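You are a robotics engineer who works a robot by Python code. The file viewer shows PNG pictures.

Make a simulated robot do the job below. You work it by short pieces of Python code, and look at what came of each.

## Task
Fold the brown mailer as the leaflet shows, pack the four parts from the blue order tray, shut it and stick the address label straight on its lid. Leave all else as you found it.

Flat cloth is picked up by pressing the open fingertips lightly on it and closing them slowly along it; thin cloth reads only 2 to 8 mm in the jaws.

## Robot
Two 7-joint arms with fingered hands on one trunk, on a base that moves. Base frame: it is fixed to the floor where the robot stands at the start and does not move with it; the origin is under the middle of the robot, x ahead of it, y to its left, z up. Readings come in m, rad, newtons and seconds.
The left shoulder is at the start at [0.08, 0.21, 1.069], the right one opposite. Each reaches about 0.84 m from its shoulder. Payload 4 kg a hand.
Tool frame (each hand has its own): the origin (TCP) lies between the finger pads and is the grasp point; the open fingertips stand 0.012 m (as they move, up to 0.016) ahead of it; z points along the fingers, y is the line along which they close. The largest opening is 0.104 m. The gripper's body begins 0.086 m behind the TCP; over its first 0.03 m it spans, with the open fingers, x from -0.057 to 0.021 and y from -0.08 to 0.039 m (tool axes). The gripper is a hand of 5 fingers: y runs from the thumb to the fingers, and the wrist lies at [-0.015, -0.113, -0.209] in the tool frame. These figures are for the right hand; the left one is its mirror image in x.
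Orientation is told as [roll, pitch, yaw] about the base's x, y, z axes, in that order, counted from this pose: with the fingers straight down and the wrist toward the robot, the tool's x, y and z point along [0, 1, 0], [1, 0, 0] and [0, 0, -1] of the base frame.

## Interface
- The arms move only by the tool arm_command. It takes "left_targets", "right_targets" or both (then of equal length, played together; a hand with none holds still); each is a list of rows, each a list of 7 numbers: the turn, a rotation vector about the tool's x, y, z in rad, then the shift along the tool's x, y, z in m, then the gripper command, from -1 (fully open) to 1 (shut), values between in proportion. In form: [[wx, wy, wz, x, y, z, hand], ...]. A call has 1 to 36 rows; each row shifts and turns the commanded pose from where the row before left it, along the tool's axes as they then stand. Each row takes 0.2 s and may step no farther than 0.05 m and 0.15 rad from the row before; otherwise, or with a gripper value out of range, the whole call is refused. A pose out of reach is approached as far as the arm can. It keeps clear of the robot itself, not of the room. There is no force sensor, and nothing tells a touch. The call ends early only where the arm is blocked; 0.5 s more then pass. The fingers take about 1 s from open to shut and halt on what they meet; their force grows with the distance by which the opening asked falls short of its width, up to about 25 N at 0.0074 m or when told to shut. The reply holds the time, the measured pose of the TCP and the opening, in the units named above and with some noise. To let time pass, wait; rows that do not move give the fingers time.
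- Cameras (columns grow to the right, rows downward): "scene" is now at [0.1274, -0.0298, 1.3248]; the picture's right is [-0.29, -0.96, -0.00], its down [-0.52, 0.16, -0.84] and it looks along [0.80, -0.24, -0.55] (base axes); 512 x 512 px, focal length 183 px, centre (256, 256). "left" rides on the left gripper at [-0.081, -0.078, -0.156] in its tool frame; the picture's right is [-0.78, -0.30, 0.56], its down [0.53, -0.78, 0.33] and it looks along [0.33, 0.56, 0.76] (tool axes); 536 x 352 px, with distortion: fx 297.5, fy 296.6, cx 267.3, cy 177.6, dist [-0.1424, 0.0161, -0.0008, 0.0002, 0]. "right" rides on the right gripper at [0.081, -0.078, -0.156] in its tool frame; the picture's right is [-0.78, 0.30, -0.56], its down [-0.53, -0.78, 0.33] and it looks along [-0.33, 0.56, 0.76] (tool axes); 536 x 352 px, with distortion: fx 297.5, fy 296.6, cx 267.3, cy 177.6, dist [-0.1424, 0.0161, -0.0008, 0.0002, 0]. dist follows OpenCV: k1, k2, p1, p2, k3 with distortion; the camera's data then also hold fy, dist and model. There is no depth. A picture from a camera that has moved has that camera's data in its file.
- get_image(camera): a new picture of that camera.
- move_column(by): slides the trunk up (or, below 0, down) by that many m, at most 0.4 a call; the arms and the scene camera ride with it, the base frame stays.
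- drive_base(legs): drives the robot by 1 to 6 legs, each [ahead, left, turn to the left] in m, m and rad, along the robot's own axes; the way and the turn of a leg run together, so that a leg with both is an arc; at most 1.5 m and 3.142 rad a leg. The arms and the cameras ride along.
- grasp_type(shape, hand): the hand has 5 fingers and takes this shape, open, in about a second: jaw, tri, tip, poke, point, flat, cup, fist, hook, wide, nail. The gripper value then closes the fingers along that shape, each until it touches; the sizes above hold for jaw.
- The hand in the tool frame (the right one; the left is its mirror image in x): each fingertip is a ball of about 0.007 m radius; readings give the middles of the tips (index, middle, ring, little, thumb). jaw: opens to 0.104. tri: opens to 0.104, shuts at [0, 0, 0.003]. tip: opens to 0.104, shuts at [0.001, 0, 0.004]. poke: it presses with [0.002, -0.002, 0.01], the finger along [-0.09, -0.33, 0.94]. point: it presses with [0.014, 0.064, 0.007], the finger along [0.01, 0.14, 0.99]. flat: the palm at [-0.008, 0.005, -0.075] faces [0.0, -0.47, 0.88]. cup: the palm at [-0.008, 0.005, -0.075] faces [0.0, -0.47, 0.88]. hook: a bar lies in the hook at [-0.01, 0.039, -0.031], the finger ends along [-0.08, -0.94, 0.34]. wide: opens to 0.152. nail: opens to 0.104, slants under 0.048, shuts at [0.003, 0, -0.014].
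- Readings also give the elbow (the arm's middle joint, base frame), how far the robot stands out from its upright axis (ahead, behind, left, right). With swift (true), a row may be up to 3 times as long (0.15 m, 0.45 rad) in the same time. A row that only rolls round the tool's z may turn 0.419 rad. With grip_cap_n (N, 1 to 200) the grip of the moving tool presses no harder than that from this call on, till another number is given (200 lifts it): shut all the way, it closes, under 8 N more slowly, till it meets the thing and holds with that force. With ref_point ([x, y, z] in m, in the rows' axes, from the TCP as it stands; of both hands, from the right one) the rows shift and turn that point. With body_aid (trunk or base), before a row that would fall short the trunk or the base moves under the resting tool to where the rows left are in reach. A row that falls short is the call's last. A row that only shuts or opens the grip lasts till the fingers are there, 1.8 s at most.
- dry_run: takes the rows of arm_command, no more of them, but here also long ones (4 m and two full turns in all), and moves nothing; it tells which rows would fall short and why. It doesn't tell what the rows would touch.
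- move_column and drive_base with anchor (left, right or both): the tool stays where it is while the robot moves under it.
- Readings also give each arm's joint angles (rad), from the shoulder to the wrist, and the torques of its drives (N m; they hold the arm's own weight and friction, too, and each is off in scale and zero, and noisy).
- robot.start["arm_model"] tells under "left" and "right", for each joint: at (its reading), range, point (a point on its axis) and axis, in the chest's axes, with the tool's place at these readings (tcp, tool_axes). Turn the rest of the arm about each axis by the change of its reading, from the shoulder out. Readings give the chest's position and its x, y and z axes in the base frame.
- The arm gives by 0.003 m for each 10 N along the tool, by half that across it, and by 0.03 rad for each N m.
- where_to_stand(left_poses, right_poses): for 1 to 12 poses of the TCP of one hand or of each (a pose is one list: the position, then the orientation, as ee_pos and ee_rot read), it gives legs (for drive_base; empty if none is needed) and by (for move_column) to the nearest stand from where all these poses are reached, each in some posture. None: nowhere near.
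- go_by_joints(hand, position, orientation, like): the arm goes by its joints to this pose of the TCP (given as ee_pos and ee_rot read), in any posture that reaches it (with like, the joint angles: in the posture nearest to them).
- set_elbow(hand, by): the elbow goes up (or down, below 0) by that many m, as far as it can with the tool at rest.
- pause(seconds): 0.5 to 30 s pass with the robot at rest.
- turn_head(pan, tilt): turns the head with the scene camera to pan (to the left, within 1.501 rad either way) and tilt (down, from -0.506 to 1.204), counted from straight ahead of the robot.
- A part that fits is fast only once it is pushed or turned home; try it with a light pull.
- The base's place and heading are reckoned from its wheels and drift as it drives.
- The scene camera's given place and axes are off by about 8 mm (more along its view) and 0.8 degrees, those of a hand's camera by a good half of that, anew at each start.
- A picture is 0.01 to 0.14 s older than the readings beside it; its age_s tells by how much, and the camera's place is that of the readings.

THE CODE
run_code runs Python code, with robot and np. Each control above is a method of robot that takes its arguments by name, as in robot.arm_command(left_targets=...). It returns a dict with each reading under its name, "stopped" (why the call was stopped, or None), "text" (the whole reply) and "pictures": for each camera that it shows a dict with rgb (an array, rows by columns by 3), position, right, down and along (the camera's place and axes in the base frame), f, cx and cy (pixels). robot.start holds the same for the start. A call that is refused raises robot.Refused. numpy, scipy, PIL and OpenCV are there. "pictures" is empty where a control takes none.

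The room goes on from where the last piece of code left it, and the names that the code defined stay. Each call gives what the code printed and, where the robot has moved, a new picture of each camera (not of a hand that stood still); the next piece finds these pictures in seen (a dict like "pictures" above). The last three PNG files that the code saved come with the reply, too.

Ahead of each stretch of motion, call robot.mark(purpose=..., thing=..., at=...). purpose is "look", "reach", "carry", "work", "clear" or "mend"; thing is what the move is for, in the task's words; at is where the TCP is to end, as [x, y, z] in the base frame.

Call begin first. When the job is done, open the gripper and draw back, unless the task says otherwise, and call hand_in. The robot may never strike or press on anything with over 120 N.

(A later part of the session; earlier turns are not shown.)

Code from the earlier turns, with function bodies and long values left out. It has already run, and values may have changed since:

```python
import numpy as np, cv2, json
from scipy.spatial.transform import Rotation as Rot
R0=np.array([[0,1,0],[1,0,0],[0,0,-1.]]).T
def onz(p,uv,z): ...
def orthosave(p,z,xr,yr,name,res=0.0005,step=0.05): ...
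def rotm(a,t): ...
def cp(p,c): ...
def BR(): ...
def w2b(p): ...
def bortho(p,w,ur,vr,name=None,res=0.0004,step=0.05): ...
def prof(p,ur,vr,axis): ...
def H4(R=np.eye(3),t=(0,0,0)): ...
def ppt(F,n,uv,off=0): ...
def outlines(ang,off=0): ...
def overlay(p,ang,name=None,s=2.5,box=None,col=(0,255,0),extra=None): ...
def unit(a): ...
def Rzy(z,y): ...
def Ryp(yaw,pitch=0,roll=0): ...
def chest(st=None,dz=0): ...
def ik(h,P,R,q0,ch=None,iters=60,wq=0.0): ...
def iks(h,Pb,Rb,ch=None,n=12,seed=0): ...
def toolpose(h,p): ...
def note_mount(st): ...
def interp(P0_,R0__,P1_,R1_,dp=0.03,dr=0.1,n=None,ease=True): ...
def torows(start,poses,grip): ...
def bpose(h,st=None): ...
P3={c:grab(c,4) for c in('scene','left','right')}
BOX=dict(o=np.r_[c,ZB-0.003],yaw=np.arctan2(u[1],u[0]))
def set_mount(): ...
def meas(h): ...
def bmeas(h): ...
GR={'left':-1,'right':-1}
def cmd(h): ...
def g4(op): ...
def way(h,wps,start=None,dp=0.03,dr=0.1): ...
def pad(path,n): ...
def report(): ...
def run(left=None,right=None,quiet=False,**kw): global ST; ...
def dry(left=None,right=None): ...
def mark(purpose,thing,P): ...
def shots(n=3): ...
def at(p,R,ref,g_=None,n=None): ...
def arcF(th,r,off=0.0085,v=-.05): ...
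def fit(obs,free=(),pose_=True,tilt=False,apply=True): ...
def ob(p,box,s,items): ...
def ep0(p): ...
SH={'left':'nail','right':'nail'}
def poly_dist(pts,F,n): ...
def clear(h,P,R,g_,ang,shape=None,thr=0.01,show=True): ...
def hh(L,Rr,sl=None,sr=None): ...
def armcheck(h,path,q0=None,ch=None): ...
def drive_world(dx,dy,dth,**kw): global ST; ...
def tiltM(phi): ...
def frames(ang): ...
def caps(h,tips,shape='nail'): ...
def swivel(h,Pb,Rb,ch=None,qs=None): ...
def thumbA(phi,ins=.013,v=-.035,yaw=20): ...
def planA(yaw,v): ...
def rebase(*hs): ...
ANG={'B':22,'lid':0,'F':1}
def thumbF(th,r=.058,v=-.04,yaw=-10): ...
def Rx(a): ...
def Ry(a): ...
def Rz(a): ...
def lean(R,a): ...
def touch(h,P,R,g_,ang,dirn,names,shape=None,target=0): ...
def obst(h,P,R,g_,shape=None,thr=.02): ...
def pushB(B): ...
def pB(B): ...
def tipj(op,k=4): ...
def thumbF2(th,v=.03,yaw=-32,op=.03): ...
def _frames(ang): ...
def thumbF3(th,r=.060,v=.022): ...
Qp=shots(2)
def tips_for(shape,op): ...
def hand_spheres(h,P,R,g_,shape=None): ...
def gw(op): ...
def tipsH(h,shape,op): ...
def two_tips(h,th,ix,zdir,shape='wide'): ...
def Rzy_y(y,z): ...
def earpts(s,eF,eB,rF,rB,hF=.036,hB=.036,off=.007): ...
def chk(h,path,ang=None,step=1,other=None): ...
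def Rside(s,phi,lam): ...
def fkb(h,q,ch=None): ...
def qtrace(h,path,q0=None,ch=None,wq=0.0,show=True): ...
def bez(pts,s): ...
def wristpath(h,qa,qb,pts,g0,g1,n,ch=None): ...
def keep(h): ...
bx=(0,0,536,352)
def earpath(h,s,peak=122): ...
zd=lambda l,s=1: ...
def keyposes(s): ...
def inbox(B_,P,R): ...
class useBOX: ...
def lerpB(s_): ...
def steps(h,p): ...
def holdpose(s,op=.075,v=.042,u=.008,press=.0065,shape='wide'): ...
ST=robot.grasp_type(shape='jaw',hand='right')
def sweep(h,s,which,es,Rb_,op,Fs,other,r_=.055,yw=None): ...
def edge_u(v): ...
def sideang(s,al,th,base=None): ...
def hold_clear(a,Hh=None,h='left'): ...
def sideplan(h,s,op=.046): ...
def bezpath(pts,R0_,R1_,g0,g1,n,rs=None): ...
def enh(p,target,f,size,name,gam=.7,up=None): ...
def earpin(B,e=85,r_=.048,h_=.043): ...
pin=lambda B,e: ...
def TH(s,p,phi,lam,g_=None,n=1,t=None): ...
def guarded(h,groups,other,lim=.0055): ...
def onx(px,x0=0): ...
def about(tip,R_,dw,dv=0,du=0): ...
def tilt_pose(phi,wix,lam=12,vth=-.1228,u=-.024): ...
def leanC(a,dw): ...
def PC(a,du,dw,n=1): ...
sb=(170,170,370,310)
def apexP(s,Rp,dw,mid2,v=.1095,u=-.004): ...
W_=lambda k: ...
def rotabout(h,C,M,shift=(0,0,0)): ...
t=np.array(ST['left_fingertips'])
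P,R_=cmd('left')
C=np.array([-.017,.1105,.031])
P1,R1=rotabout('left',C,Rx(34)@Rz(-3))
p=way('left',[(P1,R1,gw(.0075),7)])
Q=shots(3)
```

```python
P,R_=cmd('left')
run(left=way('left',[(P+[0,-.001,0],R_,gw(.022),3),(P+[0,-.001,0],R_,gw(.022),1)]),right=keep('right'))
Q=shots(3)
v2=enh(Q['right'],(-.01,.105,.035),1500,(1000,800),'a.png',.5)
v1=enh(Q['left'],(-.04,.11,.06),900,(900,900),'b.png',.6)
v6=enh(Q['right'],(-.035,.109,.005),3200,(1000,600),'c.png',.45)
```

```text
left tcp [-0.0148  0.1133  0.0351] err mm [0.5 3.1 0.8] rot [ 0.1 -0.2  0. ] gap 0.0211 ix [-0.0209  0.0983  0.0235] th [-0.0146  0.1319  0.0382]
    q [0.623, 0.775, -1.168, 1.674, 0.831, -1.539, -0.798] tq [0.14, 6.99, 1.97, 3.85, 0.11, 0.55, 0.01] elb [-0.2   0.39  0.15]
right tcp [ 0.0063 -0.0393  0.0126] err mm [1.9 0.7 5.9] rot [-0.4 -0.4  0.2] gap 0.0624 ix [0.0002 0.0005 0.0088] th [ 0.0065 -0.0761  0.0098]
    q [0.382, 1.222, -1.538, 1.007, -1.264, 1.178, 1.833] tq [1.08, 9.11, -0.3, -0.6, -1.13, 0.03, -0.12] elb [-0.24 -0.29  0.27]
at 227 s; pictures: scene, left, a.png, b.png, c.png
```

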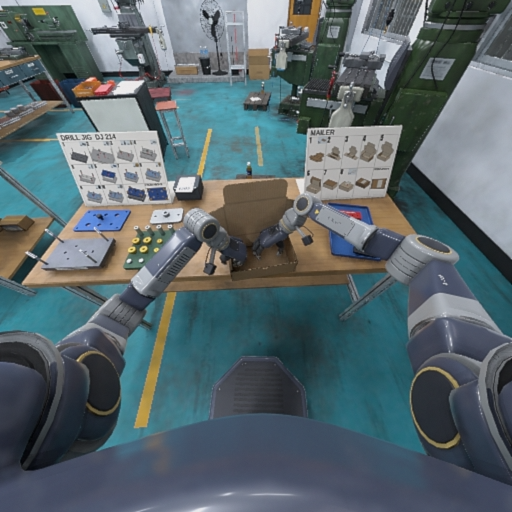

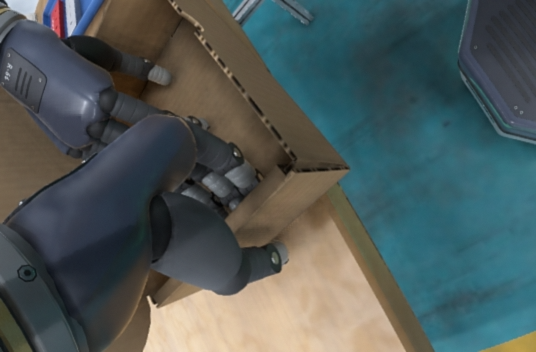

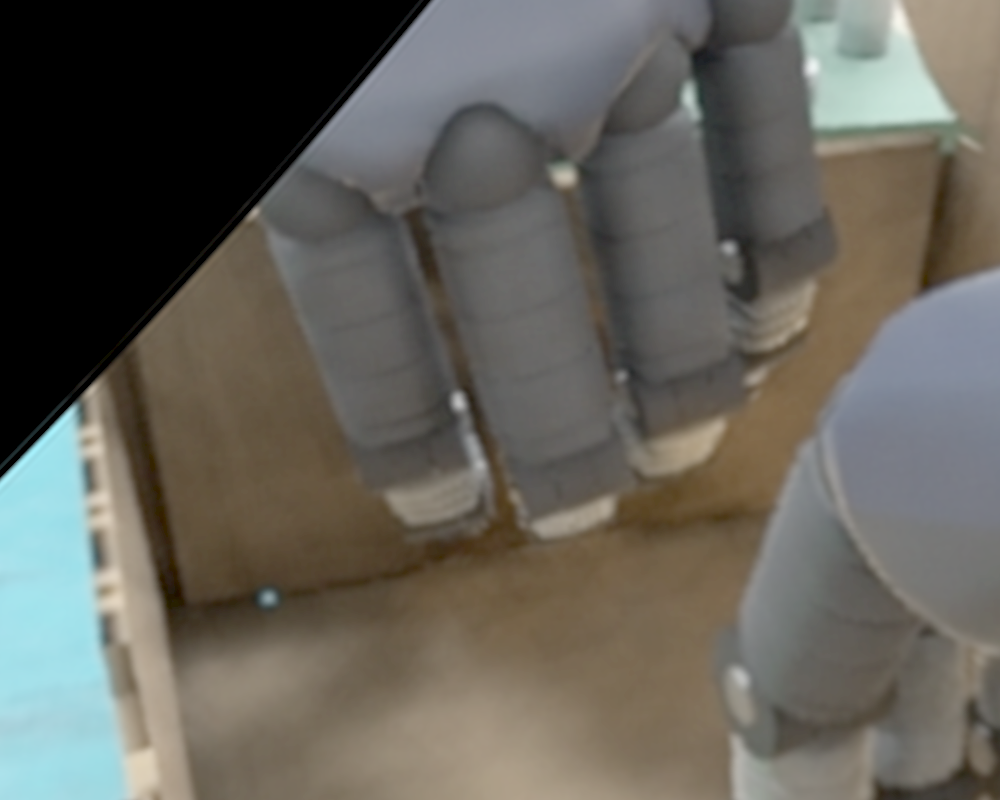

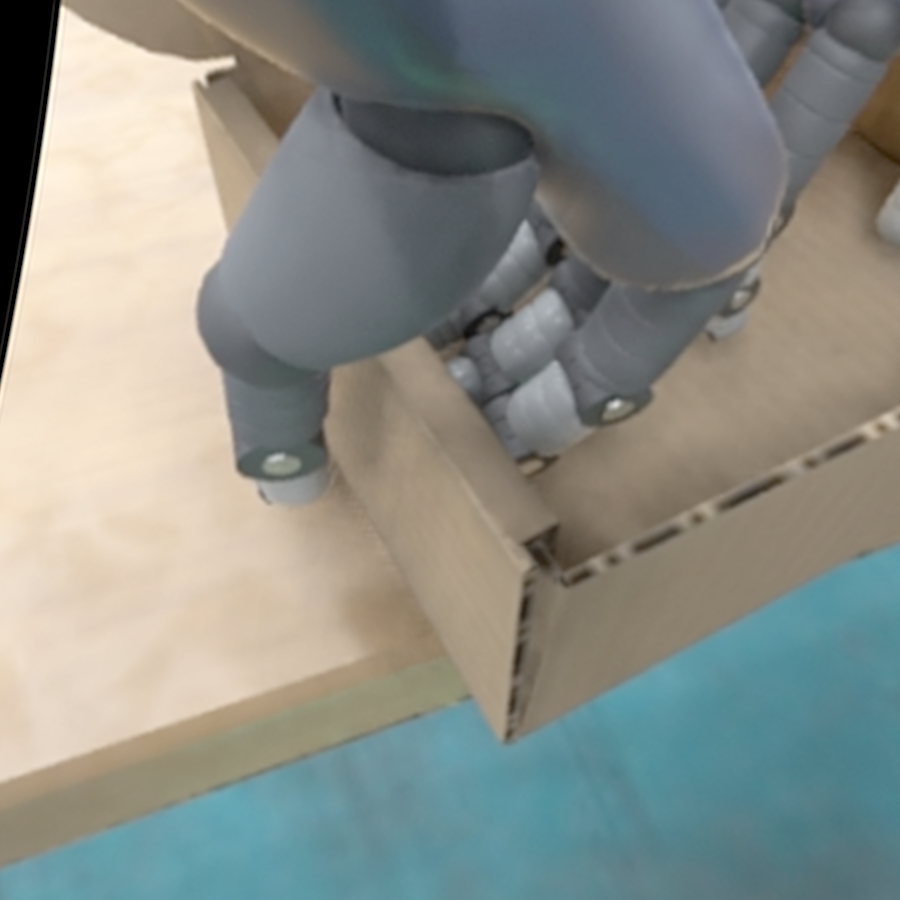

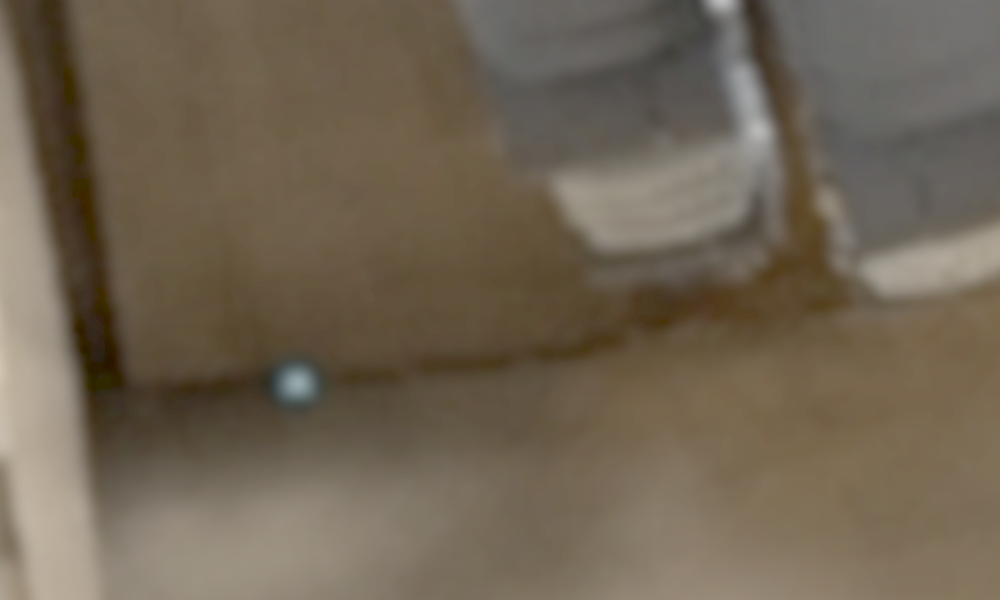

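```python
ANG.update(SL=90,TL=80,IL=100)
obs=[(v1,np.array([510,738.]),'SL',(-.0746,.1165),0),(v1,np.array([533,571.]),'SL',(-.0746,.187),0),(v1,np.array([567,580.]),'F',(-.146,.112),0),
(v1,np.array([198,82.]),'SL',(.0746,.187),0),(v1,np.array([553,527.]),'IL',(-.0715,.1935),0),(v2,np.array([942,146.]),'IL',(.0715,.1935),-.0013),(v2,np.array([185,600.]),'IL',(-.0685,.263),-.0013)]
fit(obs,('SL','F'),apply=True)
rebase('left')
t34=tipsH('left','wide',.034);mid2=t34[:2].mean(0);Rp=Rside(1,14,0)
P,R_=cmd('left')
Pa=apexP(1,Rp,.009,mid2,v=.112)
p=way('left',[(P+[0,-.002,.03],Rside(1,-8,10),gw(.034),2),(np.array([-.008,.116,.092]),Rside(1,3,4),gw(.034),2),(Pa+[0,0,.003],Rp,gw(.034),2),(apexP(1,Rp,0,mid2,v=.1115),Rp,gw(.034),1)])
print(steps('left',p));chk('left',p);armcheck('left',p)
```

```text
shift mm (box) [ 0.1 -1.7 -0. ] dyaw -0.34 tilt [-0. -0.] {'SL': np.float64(89.3), 'F': np.float64(86.5)} res [-0.2  3.  -3.3 -5.2  3.3 -2.2  5.7  5.6  3.1  1.5  0.1 -9.  -0.4 -8.3]
(np.float64(0.015), np.float64(0.109))
0 [-0.016  0.114  0.05 ] 0.63 {'eFL': (10, [-6, 21, 3]), 'IL': (6, [-6, 21, 3])} {} hh 45
1 [-0.016  0.113  0.065] 0.55 {} {} hh 53
2 [-0.012  0.114  0.079] 0.55 {} {} hh 61
3 [-0.008  0.116  0.092] 0.55 {} {} hh 70
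4 [-0.007  0.126  0.093] 0.55 {} {} hh 82
5 [-0.007  0.136  0.093] 0.55 {} {} hh 94
6 [-0.007  0.136  0.081] 0.55 {'SL': (3, [11, 24, 4]), 'TL': (1, [11, 24, 4]), 'IL': (1, [11, 24, 4])} {} hh 89
left ik err 0.0000 margin 0.58 elbow w 0.177 end q [ 0.96  0.92 -1.25  1.51  1.63 -1.3  -1.04]
at 227 s; pictures: none, as the robot has not moved
```

```python
pp=p+way('left',[(apexP(1,Rp,-.013,mid2,v=.1115),Rp,gw(.034),3)],start=p[-1])
mark('work','left inner wall of the mailer',pp[-1][0])
run(left=pp,right=keep('right'))
Q=shots(3)
v2=enh(Q['right'],(-.0,.105,.04),1500,(1000,800),'a.png',.5)
v1=enh(Q['left'],(-.03,.11,.06),1000,(900,900),'b.png',.6)
```

```text
left tcp [-0.0068  0.1332  0.0774] err mm [-0.3 -2.4  9. ] rot [-1.4 -0.3  0.3] gap 0.0352 ix [-0.0126  0.1086  0.0797] th [-0.0066  0.1567  0.0673]
    q [0.789, 0.658, -0.84, 1.517, 1.351, -1.548, -1.08] tq [0.47, 4.15, -1.83, 0.11, -2.12, -0.96, -0.09] elb [-0.25  0.39  0.13]
right tcp [ 0.0065 -0.0365  0.0133] err mm [2.  1.7 6.6] rot [-0.3 -0.5  0.1] gap 0.0624 ix [0.0002 0.0033 0.0095] th [ 0.0069 -0.0732  0.0104]
    q [0.38, 1.22, -1.538, 1.002, -1.264, 1.176, 1.831] tq [0.58, 8.62, -0.45, -0.37, -1.01, 0.43, -0.09] elb [-0.24 -0.29  0.26]
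at 229 s; pictures: scene, left, a.png, b.png
```

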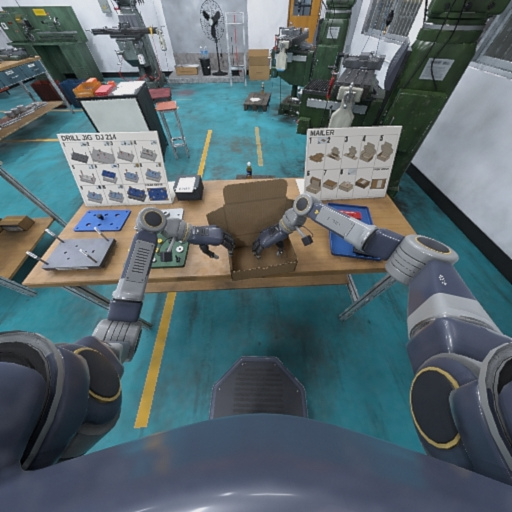

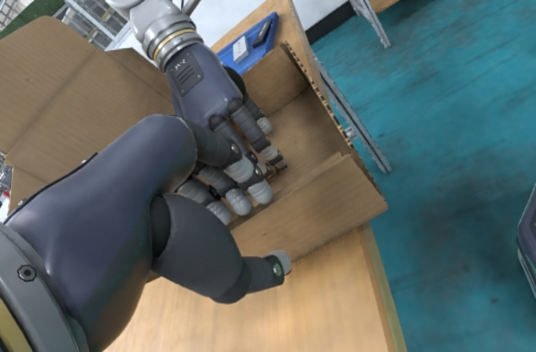

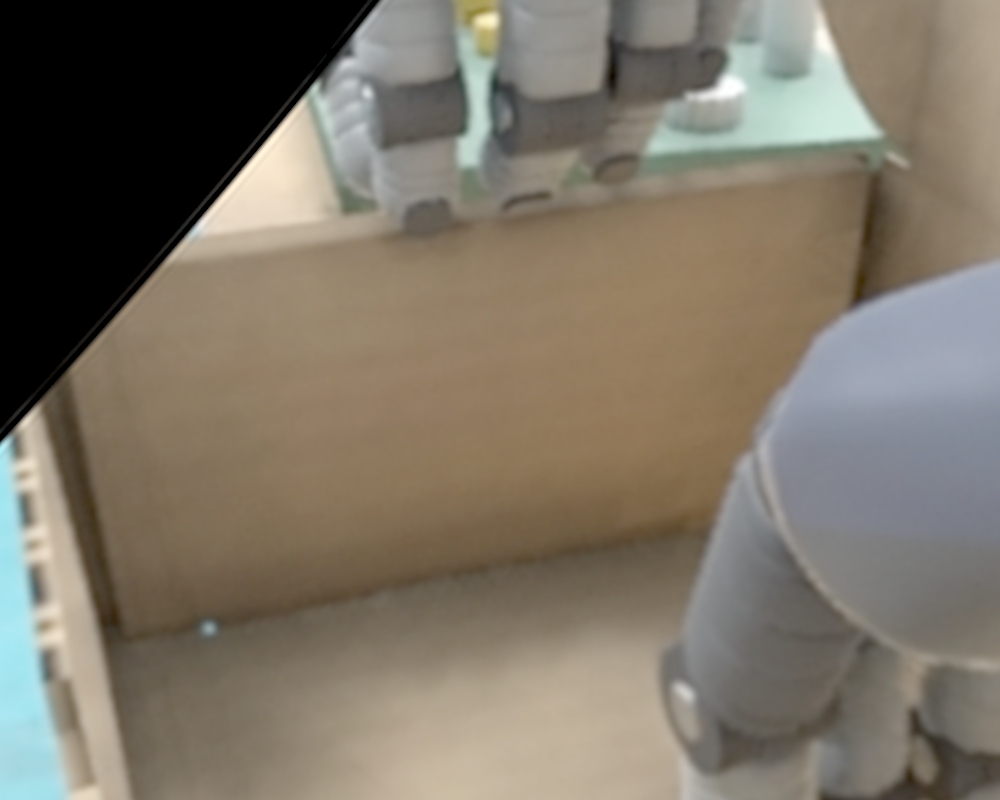

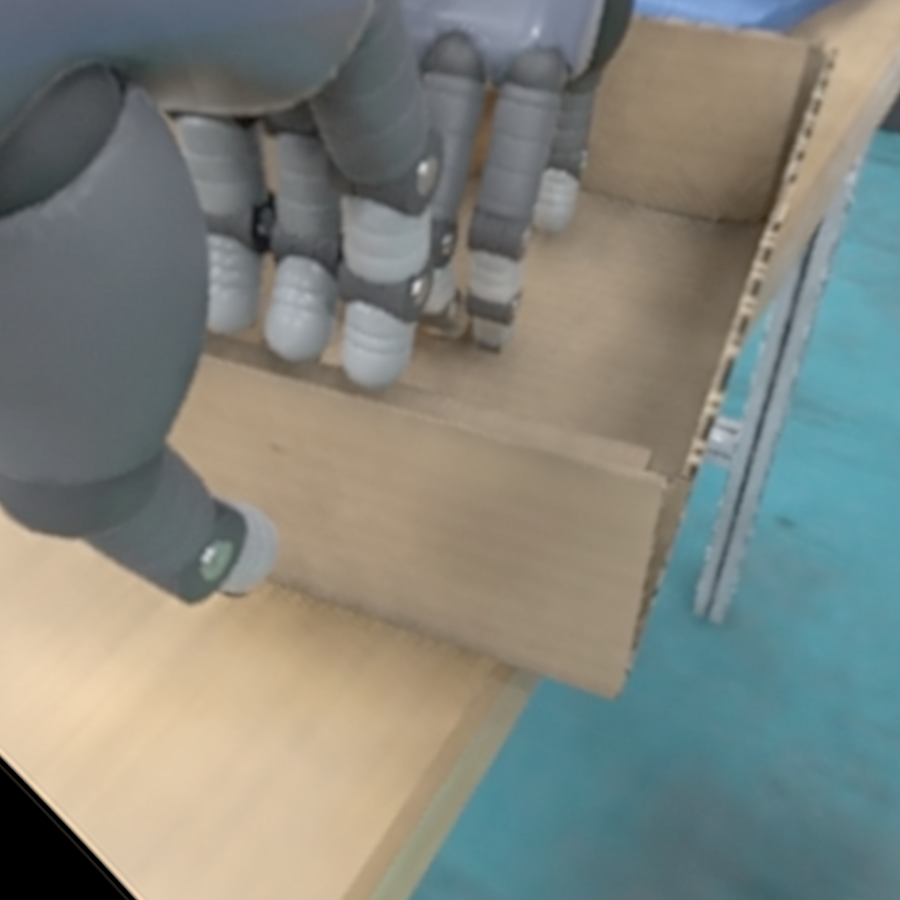

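```python
ANG.update(SL=90,TL=87,IL=93)
B1=dict(o=np.array([.679,-.275,BOX['o'][2]]),yaw=-.06)
Pr,Rr=cmd('right');P2,R2=inbox(B1,Pr,Rr)
print(Pr,P2)
pr=way('right',[(Pr,Rr,None,2),(P2,R2,None,6)])
armcheck('right',pr)
P,R_=cmd('left')
pl=way('left',[(P+[0,.004,.03],R_,None,2),(np.array([-.04,.20,.14]),Ryp(-50),None,6)])
armcheck('left',pl);print(steps('left',pl),steps('right',pr))
# reach to the tray from here
for nm,xy in dict(red=(.85,-.69),s1=(.775,-.65),s2=(.70,-.69),blk=(.635,-.68)).items():
    for yaw in(-6,20):
        q,e,m,el=ik('right',np.r_[xy,.865],rotm([0,0,1],np.radians(yaw))@R0,ST['right_joint angles'],wq=.15);print(nm,yaw,round(e,4),round(m,2),np.round(q,2))
dry(left=pl,right=pr)
```

```text
[ 0.00447579 -0.03823483  0.0067    ] [ 0.0428723  -0.06031469  0.0067    ]
right ik err 0.0000 margin 0.78 elbow w 0.256 end q [ 0.33  1.19 -1.44  0.82 -1.31  1.18  1.84]
left ik err 0.0000 margin 0.55 elbow w 0.148 end q [ 1.21  1.15 -1.38  2.02  1.23 -1.26  0.04]
(np.float64(0.015), np.float64(0.123)) (np.float64(0.007), np.float64(0.025))
red -6 0.0852 0.15 [ 0.37  1.32 -1.42  0.18 -1.43  0.67  2.65]
red 20 0.1474 0.0 [ 0.29  1.36 -1.23  0.03 -1.18  0.91  1.87]
s1 -6 0.0002 0.01 [ 0.6   1.07 -0.87  0.66 -2.32  0.91  3.  ]
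s1 20 0.0001 0.26 [ 0.56  1.29 -1.39  0.3  -1.3   0.91  2.19]
s2 -6 0.0001 0.06 [ 0.88  0.93 -0.89  0.98 -2.34  1.03  2.94]
s2 20 0.0 0.68 [ 0.92  1.25 -1.48  0.71 -1.37  0.9   2.29]
blk -6 0.0001 0.1 [ 1.02  0.72 -0.8   1.29 -2.48  1.18  2.9 ]
blk 20 0.0001 0.57 [ 1.18  1.22 -1.58  1.08 -1.47  0.87  2.43]
every row is in reach
left
at 229 s; pictures: scene
```

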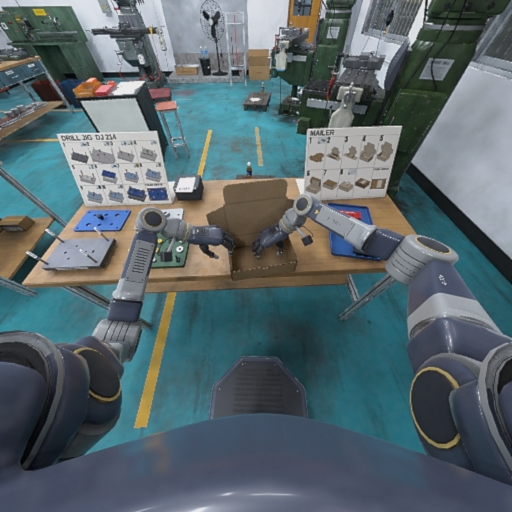

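```python
mark('carry','brown mailer',P2)
run(left=pl,right=pr)
useB0=dict(BOX);BOX['o']=B1['o'].copy();BOX['yaw']=B1['yaw']
Q=shots(3)
overlay(Q['scene'],ANG,'a.png',5,sb)
overlay(Q['left'],ANG,'b.png',2)
overlay(Q['right'],ANG,'c.png',2)
```

```text
left tcp [-0.0412  0.1976  0.1387] err mm [-1.2 -2.4 -1.3] rot [0.  0.1 0.2] gap 0.0335 ix [-0.0301  0.1751  0.1345] th [-0.0572  0.2171  0.1352]
    q [0.944, 0.675, -0.887, 2.033, 0.916, -1.719, -0.197] tq [-0.11, 6.17, 0.88, 3.02, 0.05, 0.82, 0.06] elb [-0.27  0.42  0.13]
right tcp [ 0.0437 -0.057   0.0134] err mm [0.9 3.3 6.7] rot [-0.2 -0.1  0.5] gap 0.0639 ix [ 0.0433 -0.0167  0.0097] th [ 0.0365 -0.095   0.0111]
    q [0.344, 1.236, -1.508, 0.857, -1.246, 1.152, 1.854] tq [1.3, 10.2, 0.37, -0.33, -0.92, -0.48, -0.16] elb [-0.23 -0.29  0.27]
at 232 s; pictures: scene, right, left, a.png, b.png, c.png
```

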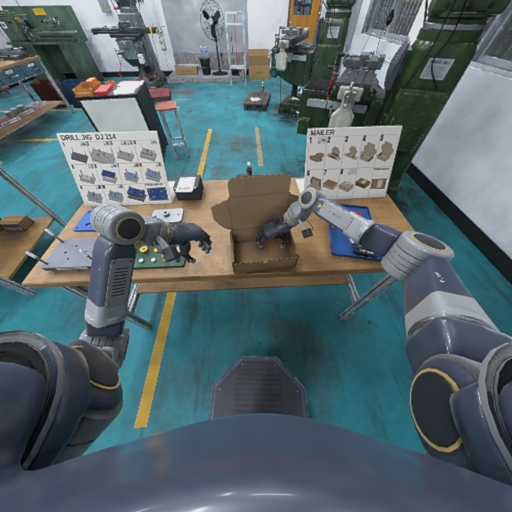

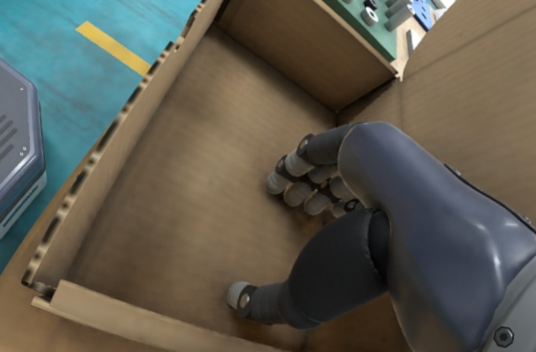

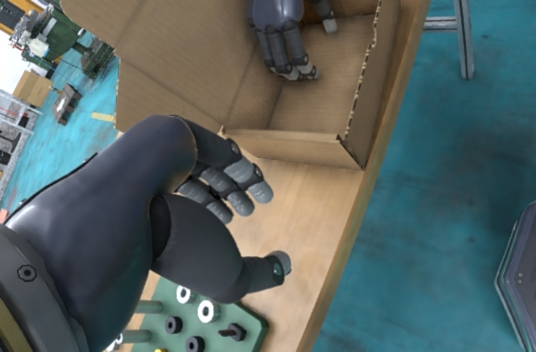

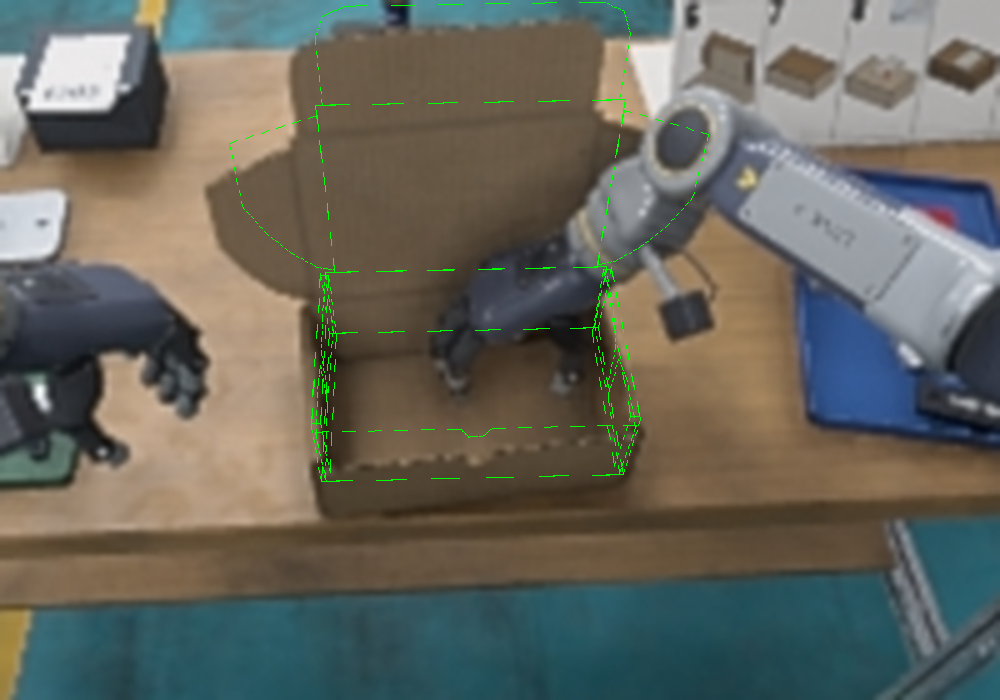

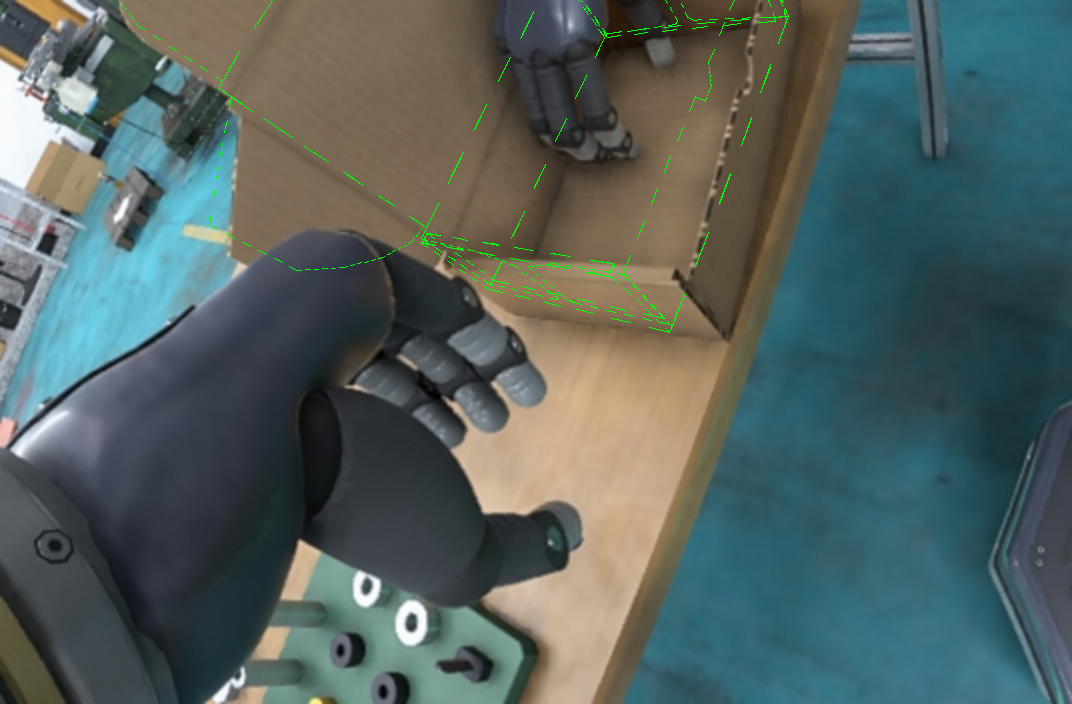

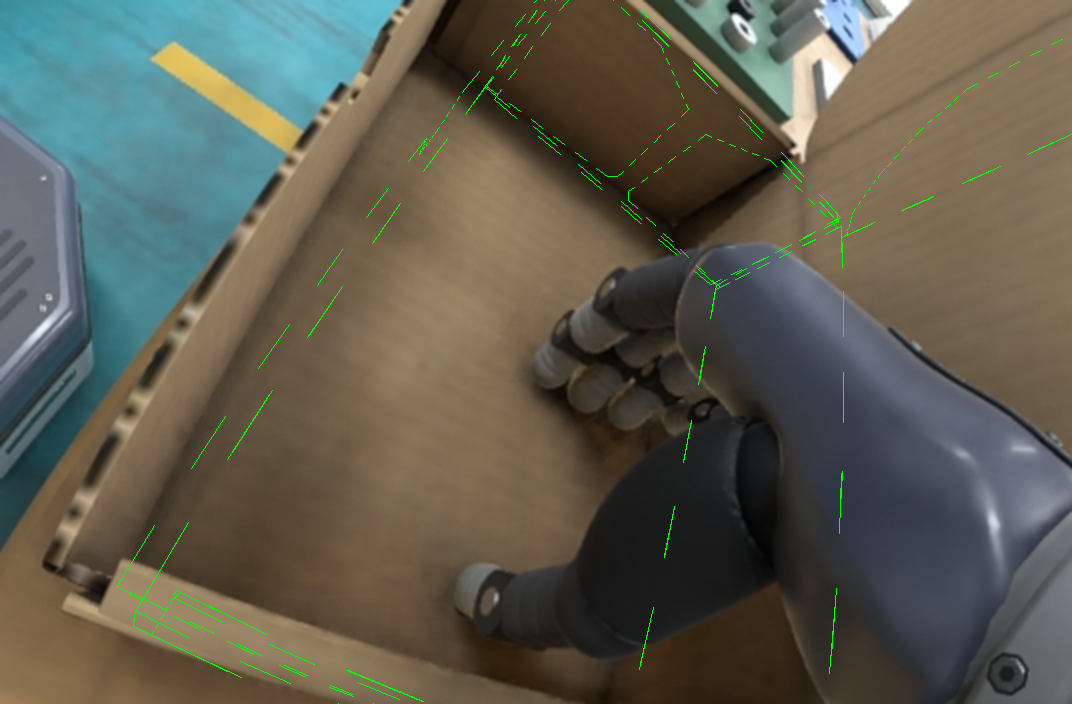

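```python
BOX['o']=np.array([.657,-.268,BOX['o'][2]]);BOX['yaw']=0.0
obs=ob(Q['left'],bx,2,[((727,338),'base',(-.0746,.1165),0),((682,284),'SL',(-.0746,.187),0),((690,280),'F',(-.146,.112),0),((737,98),'F',(-.146,.011),0),((748,62),'F',(-.146,-.011),0),((447,266),'SL',(.0746,.187),0),((230,258),'dL',(.263,.167),0),((238,112),'dL',(.283,.1044),0)])
obs+=ob(Q['right'],bx,2,[((50,568),'F',(-.146,-.112),0),((122,561),'IR',(-.0715,-.1935),-.0013),((68,603),'SR',(-.0746,-.187),0),((674,222),'IL',(.0685,.263),-.0013)])
obs+=ob(Q['scene'],sb,5,[((205,188),'dL',(.263,.167)),((322,517),'base',(-.0746,.1165),0),((645,432),'F',(-.146,-.112),0)])
fit(obs,('F','B','lid'),apply=True)
print(BOX,edge_u(.115),edge_u(-.115))
overlay(Q['scene'],ANG,'a.png',5,sb)
overlay(Q['left'],ANG,'b.png',2)
report()
```

```text
shift mm (box) [0.9 0.6 0. ] dyaw 2.97 tilt [ 0. -0.] {'F': np.float64(86.5), 'B': np.float64(88.5), 'lid': np.float64(-1.8)} res [-0.4  2.4 -2.  -0.3 -0.4 -1.3  0.2 -3.2 -1.1 -2.4 -0.4  1.7 -1.8  1.2
  3.1  3.1 -0.1 -0.3 -1.3 -1.4  1.   1.4 -3.1  2.9 -0.8 -0.4 -0.1  0.7
 -0.8  0.6]
{'o': array([ 0.65790406, -0.26743649,  0.84990399]), 'yaw': np.float64(0.05180165192475297)} -0.0744944885203179 -0.09520033215330842
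left tcp [-0.0733  0.2072  0.1387] err mm [-1.1 -2.5 -1.3] rot [-0.   0.1  0.2] gap 0.0335 ix [-0.0613  0.1852  0.1345] th [-0.0902  0.2261  0.1352]
    q [0.944, 0.675, -0.887, 2.033, 0.916, -1.719, -0.197] tq [-0.11, 6.17, 0.88, 3.02, 0.05, 0.82, 0.06] elb [-0.31  0.42  0.13]
right tcp [ 0.0216 -0.0438  0.0134] err mm [0.7 3.3 6.7] rot [-0.2 -0.1  0.5] gap 0.0639 ix [ 0.0195 -0.0035  0.0097] th [ 0.0159 -0.082   0.0111]
    q [0.344, 1.236, -1.508, 0.857, -1.246, 1.152, 1.854] tq [1.3, 10.2, 0.37, -0.33, -0.92, -0.48, -0.16] elb [-0.24 -0.28  0.27]
at 232 s; pictures: a.png, b.png
```

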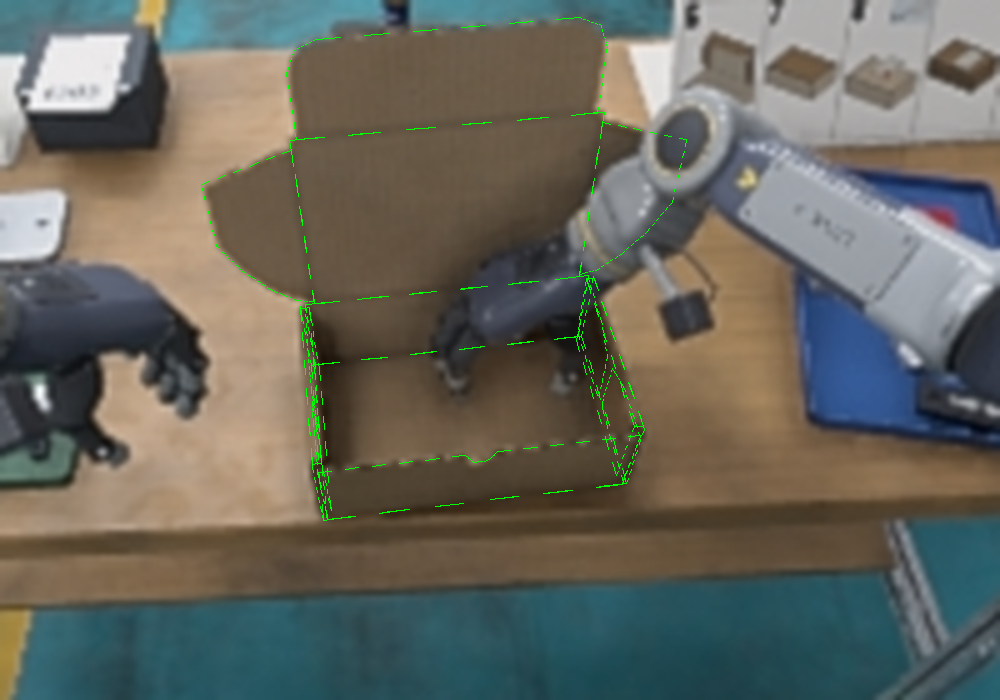

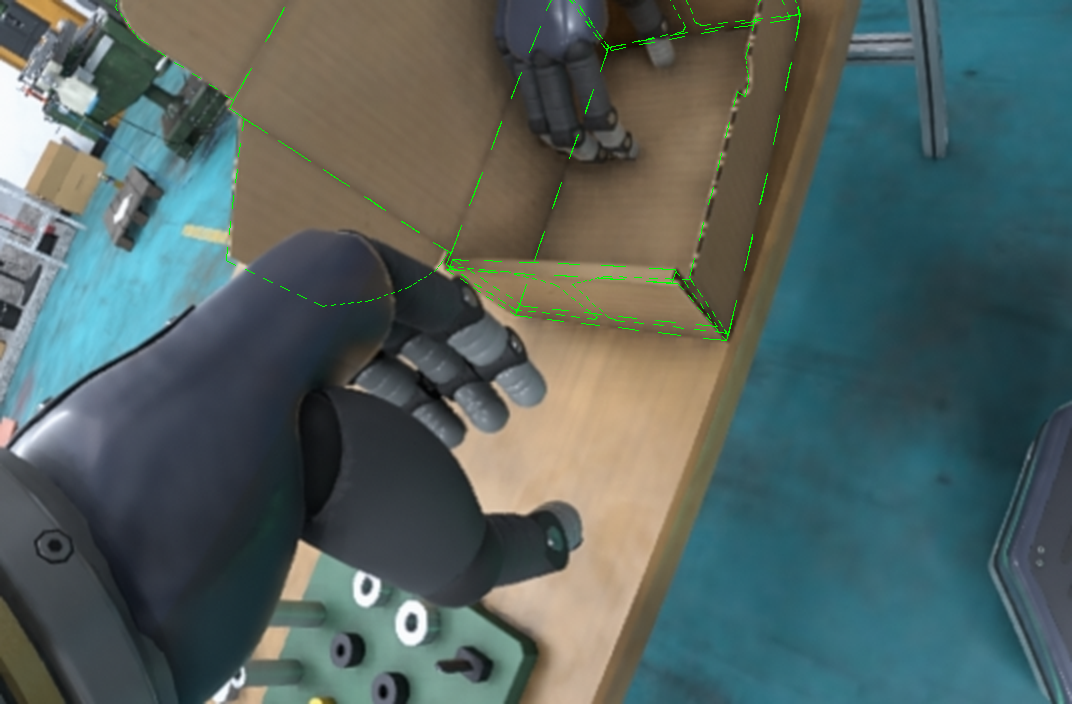

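```python
S0=robot.start['pictures']['scene']
def chat(x,y,h,z=None):
    c0,_=chest();return (np.array([x,y,c0[2] if z is None else z]),rotm([0,0,1],h))
CH=chat(.19,-.30,.03)
def Rw(yaw,pitch=0,roll=0): return BR().T@Ryp(yaw,pitch,roll)   # world-referenced orientation in the box frame
for nm,xy in dict(red=(.85,-.69),blk=(.635,-.68),box=(.66,-.27)).items():
    print(nm);swivel('right',w2b(np.r_[xy,.865]),Rw(0),CH,qs=[.5,.8,-1,1.3,1,-1.3,-.3])
print(np.round(onz(Q['scene'],np.array([260,357.]),.25),3),np.round(onz(Q['scene'],np.array([260,357.]),.15),3))
for k in('P0','P3','Qo','Qp'):
    v_=globals()[k];print(k,list(v_.keys())[:4],np.round((v_['scene'] if 'scene' in v_ else v_)['position'],3))
```

```text
red
   [ 0.87  1.42 -1.91  0.89  1.6  -0.57  0.1 ] 0.66 [-0.22 -0.46  0.33]
   [ 0.9   1.25 -1.56  0.89  1.28 -0.74  0.06] 0.86 [-0.24 -0.46  0.28]
   [ 0.88  1.11 -1.26  0.89  1.04 -0.87 -0.01] 0.86 [-0.24 -0.44  0.23]
   [ 0.78  0.97 -0.86  0.89  0.76 -1.   -0.14] 0.86 [-0.24 -0.4   0.19]
   [ 0.67  0.9  -0.55  0.89  0.58 -1.07 -0.25] 0.86 [-0.23 -0.37  0.17]
   [ 0.23  0.88  0.48  0.89 -0.01 -1.17 -0.62] 0.84 [-0.18 -0.26  0.17]
   [ 0.38  0.85  0.13  0.89  0.19 -1.15 -0.49] 0.85 [-0.2  -0.3   0.16]
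blk
   [ 1.48  1.58 -2.15  1.79  0.91 -0.45  0.79] 0.39 [-0.39 -0.52  0.38]
   [ 1.68  1.13 -1.79  1.79  0.91 -0.85  0.29] 0.19 [-0.45 -0.49  0.24]
   [ 1.71  0.74 -1.5   1.79  0.77 -1.14 -0.02] 0.15 [-0.45 -0.41  0.15]
   [ 1.52  0.4  -1.04  1.79  0.57 -1.36 -0.31] 0.35 [-0.41 -0.33  0.09]
   [ 1.28  0.3  -0.72  1.79  0.49 -1.43 -0.42] 0.58 [-0.39 -0.29  0.08]
   [ 0.08  0.3   0.71  1.79  0.25 -1.55 -0.73] 0.46 [-0.32 -0.21  0.08]
   [ 1.01  0.25 -0.38  1.79  0.43 -1.47 -0.5 ] 0.54 [-0.37 -0.27  0.07]
   [ 0.51  0.24  0.19  1.79  0.34 -1.51 -0.61] 0.49 [-0.35 -0.24  0.07]
box
   [ 0.23  0.78 -1.37  1.64  0.17 -1.55  1.22] 0.46 [-0.2  -0.29  0.15]
   [ 1.7  -0.6  -2.03  1.64 -0.71 -1.26  0.25] 0.17 [-0.39 -0.06  0.12]
   [ 0.09  0.55 -1.02  1.64 -0.06 -1.56  0.97] 0.45 [-0.25 -0.25  0.11]
   [-1.2   0.44  0.71  1.64 -0.57 -1.38  0.41] 0.63 [-0.36 -0.11  0.09]
   [-0.12  0.44 -0.7   1.64 -0.2  -1.54  0.82] 0.46 [-0.28 -0.22  0.09]
   [-0.92  0.38  0.34  1.64 -0.47 -1.44  0.53] 0.57 [-0.34 -0.14  0.08]
   [-0.44  0.37 -0.27  1.64 -0.32 -1.51  0.68] 0.5 [-0.31 -0.19  0.08]
[ 0.362 -0.24   0.25 ] [ 0.373 -0.242  0.15 ]
P0 ['scene', 'left', 'right'] [ 0.127 -0.03   1.325]
P3 ['scene', 'left', 'right'] [ 0.445 -0.219  1.442]
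Qo ['scene', 'left', 'right'] [ 0.447 -0.21   1.443]
Qp ['scene', 'left', 'right'] [ 0.233 -0.212  1.448]
at 232 s; pictures: none, as the robot has not moved
```

```python
orthosave(P3['scene'],.865,(.56,.98),(-.84,-.5),'a.png',.0005)
orthosave(Qp['scene'],.865,(.56,.98),(-.84,-.5),'b.png',.0005)
orthosave(cp(S0,'scene'),.865,(.56,.98),(-.84,-.5),'c.png',.0005)
```

```text
at 232 s; pictures: a.png, b.png, c.png
```

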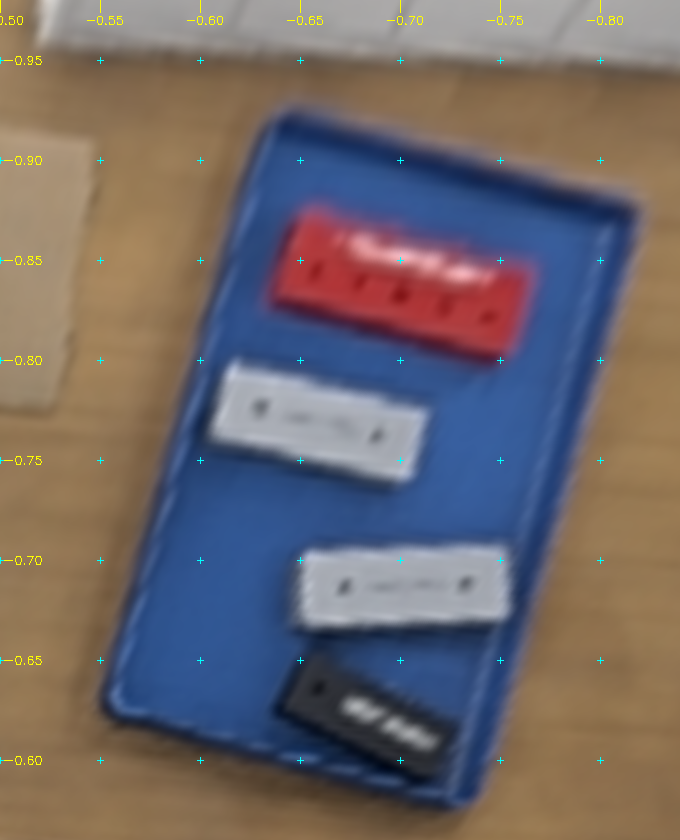

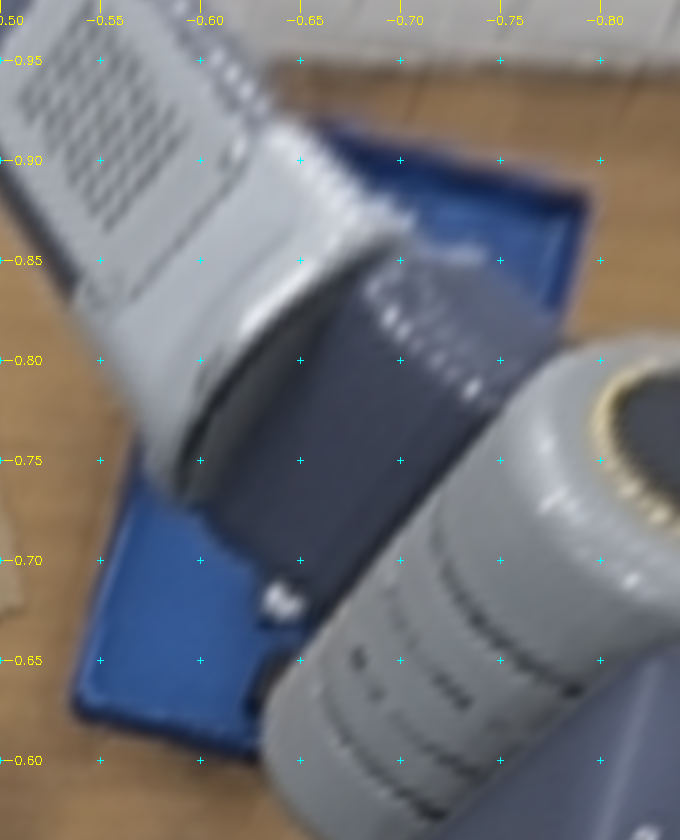

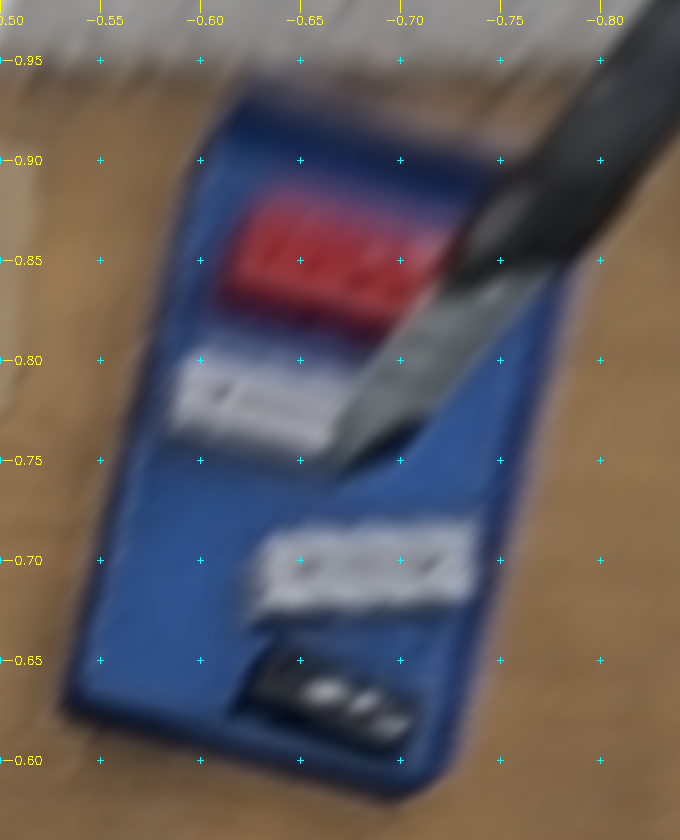

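```python
rebase('right')
Pr,Rr=cmd('right')
up=way('right',[(Pr+[-.012,0,.035],Rr,None,2),(np.array([-.015,-.055,.125]),Rr,None,3)])
qa=qtrace('right',up,show=False)[-1]
Pt=w2b(np.array([.61,-.637,.99]));Rt=Rw(-16)
opts=swivel('right',Pt,Rt,qs=[.5,.8,-1,1.3,1,-1.3,-.3])
print(np.round(qa,2));chk('right',up)
```

```text
   [ 1.28  1.55 -1.62  1.67  1.15 -0.99  0.69] 0.58 [-0.47 -0.43  0.36]
   [ 1.25  1.2  -1.3   1.67  0.92 -1.29  0.49] 0.62 [-0.46 -0.41  0.26]
   [ 1.09  0.92 -0.93  1.67  0.66 -1.51  0.27] 0.49 [-0.43 -0.36  0.18]
   [ 0.08  0.75  0.51  1.67 -0.1  -1.73 -0.45] 0.28 [-0.3  -0.17  0.14]
   [ 0.74  0.72 -0.4   1.67  0.37 -1.67 -0.01] 0.34 [-0.38 -0.28  0.13]
   [ 0.33  0.69  0.16  1.67  0.08 -1.73 -0.27] 0.27 [-0.33 -0.21  0.13]
[ 0.51  1.41 -1.46  1.18 -1.21  1.26  2.09]
0 [ 0.016 -0.044  0.031] -0.27 {'B': (4, [-43, 44, -40]), 'lid': (3, [-44, 26, -83]), 'TR': (7, [0, -46, -40]), 'IR': (7, [0, -46, -40])} {} hh 187
1 [ 0.01  -0.044  0.048] -0.27 {'lid': (10, [-44, 26, -83]), 'TR': (7, [0, -47, -27]), 'IR': (7, [0, -47, -27])} {} hh 179
2 [ 0.001 -0.048  0.074] -0.27 {} {} hh 173
3 [-0.007 -0.051  0.099] -0.27 {} {} hh 169
4 [-0.015 -0.055  0.125] -0.27 {} {} hh 167
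at 232 s; pictures: none, as the robot has not moved
```

```python
qb=opts[1][0]
pts=[up[-1][0],np.array([-.04,-.10,.20]),np.array([-.06,-.28,.21]),Pt]
sw=wristpath('right',qa,qb,pts,GR['right'],g4(.062),22)
print(steps('right',up+sw))
chk('right',sw,step=2)
dry(right=up+sw)
```

```text
(np.float64(0.027), np.float64(0.142))
0 [-0.018 -0.062  0.135] -0.27 {} {} hh 177
2 [-0.025 -0.08   0.152] -0.26 {} {} hh 197
4 [-0.031 -0.104  0.166] -0.25 {} {} hh 221
6 [-0.037 -0.132  0.176] -0.24 {} {} hh 250
8 [-0.043 -0.162  0.183] -0.24 {} {} hh 283
10 [-0.048 -0.195  0.187] -0.23 {} {} hh 320
12 [-0.052 -0.229  0.187] -0.22 {} {} hh 345
14 [-0.057 -0.263  0.183] -0.22 {} {} hh 339
16 [-0.06  -0.296  0.176] -0.21 {} {} hh 343
18 [-0.063 -0.327  0.164] -0.2 {} {} hh 366
20 [-0.066 -0.354  0.149] -0.2 {} {} hh 399
21 [-0.067 -0.367  0.14 ] -0.19 {} {} hh 413
right hand would fall short: row 27 (row 27: joint 5, 7 at its end (1 is at the shoulder); short by 0.004 m and 0.052 rad; another posture of the arm reaches the last pose; with body_aid the robot looks for a place from which the rows are in reach)
right
at 232 s; pictures: scene
```

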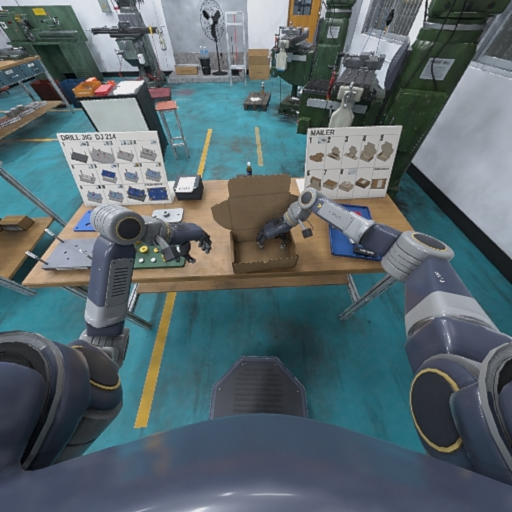

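```python
up=way('right',[(Pr+[-.012,0,.035],Rr,None,2),(np.array([-.02,-.06,.125]),Rr,None,3),(np.array([-.045,-.10,.16]),Ryp(82),g4(.062),2)])
qa=qtrace('right',up,show=False)[-1]
for qb_ in (opts[0][0],opts[1][0]):
    jp=[(*fkb('right',qa+(qb_-qa)*s_),g4(.062)) for s_ in np.linspace(0,1,13)]
    chk('right',jp)
```

```text
0 [-0.045 -0.1    0.16 ] -0.19 {} {} hh 211
1 [-0.025 -0.072  0.191] -0.19 {} {} hh 192
2 [-0.002 -0.057  0.229] -0.19 {} {} hh 193
3 [ 0.024 -0.06   0.269] -0.19 {} {} hh 218
4 [ 0.052 -0.08   0.303] -0.19 {} {} hh 264
5 [ 0.077 -0.116  0.327] -0.19 {} {} hh 319
6 [ 0.096 -0.163  0.336] -0.19 {} {} hh 345
7 [ 0.104 -0.216  0.329] -0.19 {} {} hh 356
8 [ 0.1   -0.269  0.304] -0.19 {} {} hh 370
9 [ 0.081 -0.314  0.267] -0.19 {} {} hh 384
10 [ 0.045 -0.348  0.223] -0.19 {} {} hh 397
11 [-0.005 -0.365  0.178] -0.19 {} {} hh 406
12 [-0.067 -0.366  0.14 ] -0.19 {} {} hh 413
0 [-0.045 -0.1    0.16 ] -0.19 {} {} hh 211
1 [-0.017 -0.067  0.194] -0.19 {} {} hh 190
2 [ 0.014 -0.053  0.239] -0.19 {} {} hh 197
3 [ 0.047 -0.061  0.286] -0.19 {} {} hh 235
4 [ 0.077 -0.092  0.327] -0.19 {} {} hh 296
5 [ 0.101 -0.141  0.354] -0.19 {} {} hh 330
6 [ 0.116 -0.2    0.361] -0.19 {} {} hh 343
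7 [ 0.119 -0.261  0.348] -0.19 {} {} hh 360
8 [ 0.107 -0.315  0.317] -0.19 {} {} hh 378
9 [ 0.082 -0.355  0.273] -0.19 {} {} hh 394
10 [ 0.043 -0.377  0.223] -0.19 {} {} hh 405
11 [-0.008 -0.38   0.177] -0.19 {} {} hh 411
12 [-0.067 -0.367  0.14 ] -0.19 {} {} hh 413
at 232 s; pictures: none, as the robot has not moved
```

```python
up=way('right',[(Pr+[-.012,0,.035],Rr,None,2),(np.array([-.015,-.055,.115]),Rr,None,2)])
up+=bezpath([up[-1][0],np.array([-.02,-.07,.16]),np.array([-.05,-.16,.17]),np.array([-.07,-.27,.16])],Rr,Ryp(62),GR['right'],g4(.062),7)
qa=qtrace('right',up,show=False)[-1];print(np.round(qa,2),steps('right',up));chk('right',up,step=2)
qb=opts[1][0]
jp=[(*fkb('right',qa+(qb-qa)*s_),g4(.062)) for s_ in np.linspace(0,1,9)]
for p_ in jp: print(np.round(p_[0],3),clear('right',*p_,ANG,thr=.06),obst('right',*p_,thr=.08))
dry(right=up)
```

```text
[ 1.08  1.45 -1.42  1.32 -1.18  1.35  2.1 ] (np.float64(0.047), np.float64(0.056))
0 [ 0.016 -0.044  0.031] -0.27 {'B': (4, [-43, 44, -40]), 'lid': (3, [-44, 26, -83]), 'TR': (7, [0, -46, -40]), 'IR': (7, [0, -46, -40])} {} hh 187
2 [-0.003 -0.049  0.082] -0.27 {} {} hh 172
4 [-0.019 -0.066  0.132] -0.25 {} {} hh 178
6 [-0.032 -0.111  0.155] -0.2 {} {} hh 223
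8 [-0.051 -0.182  0.163] -0.19 {} {} hh 294
10 [-0.07 -0.27  0.16] -0.19 {} {} hh 384
[-0.07 -0.27  0.16] {} {}
[-0.008 -0.223  0.216] {} {}
[ 0.042 -0.217  0.287] {} {}
[ 0.076 -0.253  0.344] {} {}
[ 0.091 -0.314  0.363] {} {}
[ 0.086 -0.375  0.337] {} {}
[ 0.058 -0.409  0.274] {} {}
[ 0.007 -0.405  0.2  ] {} {}
[-0.067 -0.367  0.14 ] {} {}
every row is in reach
right
at 232 s; pictures: scene
```

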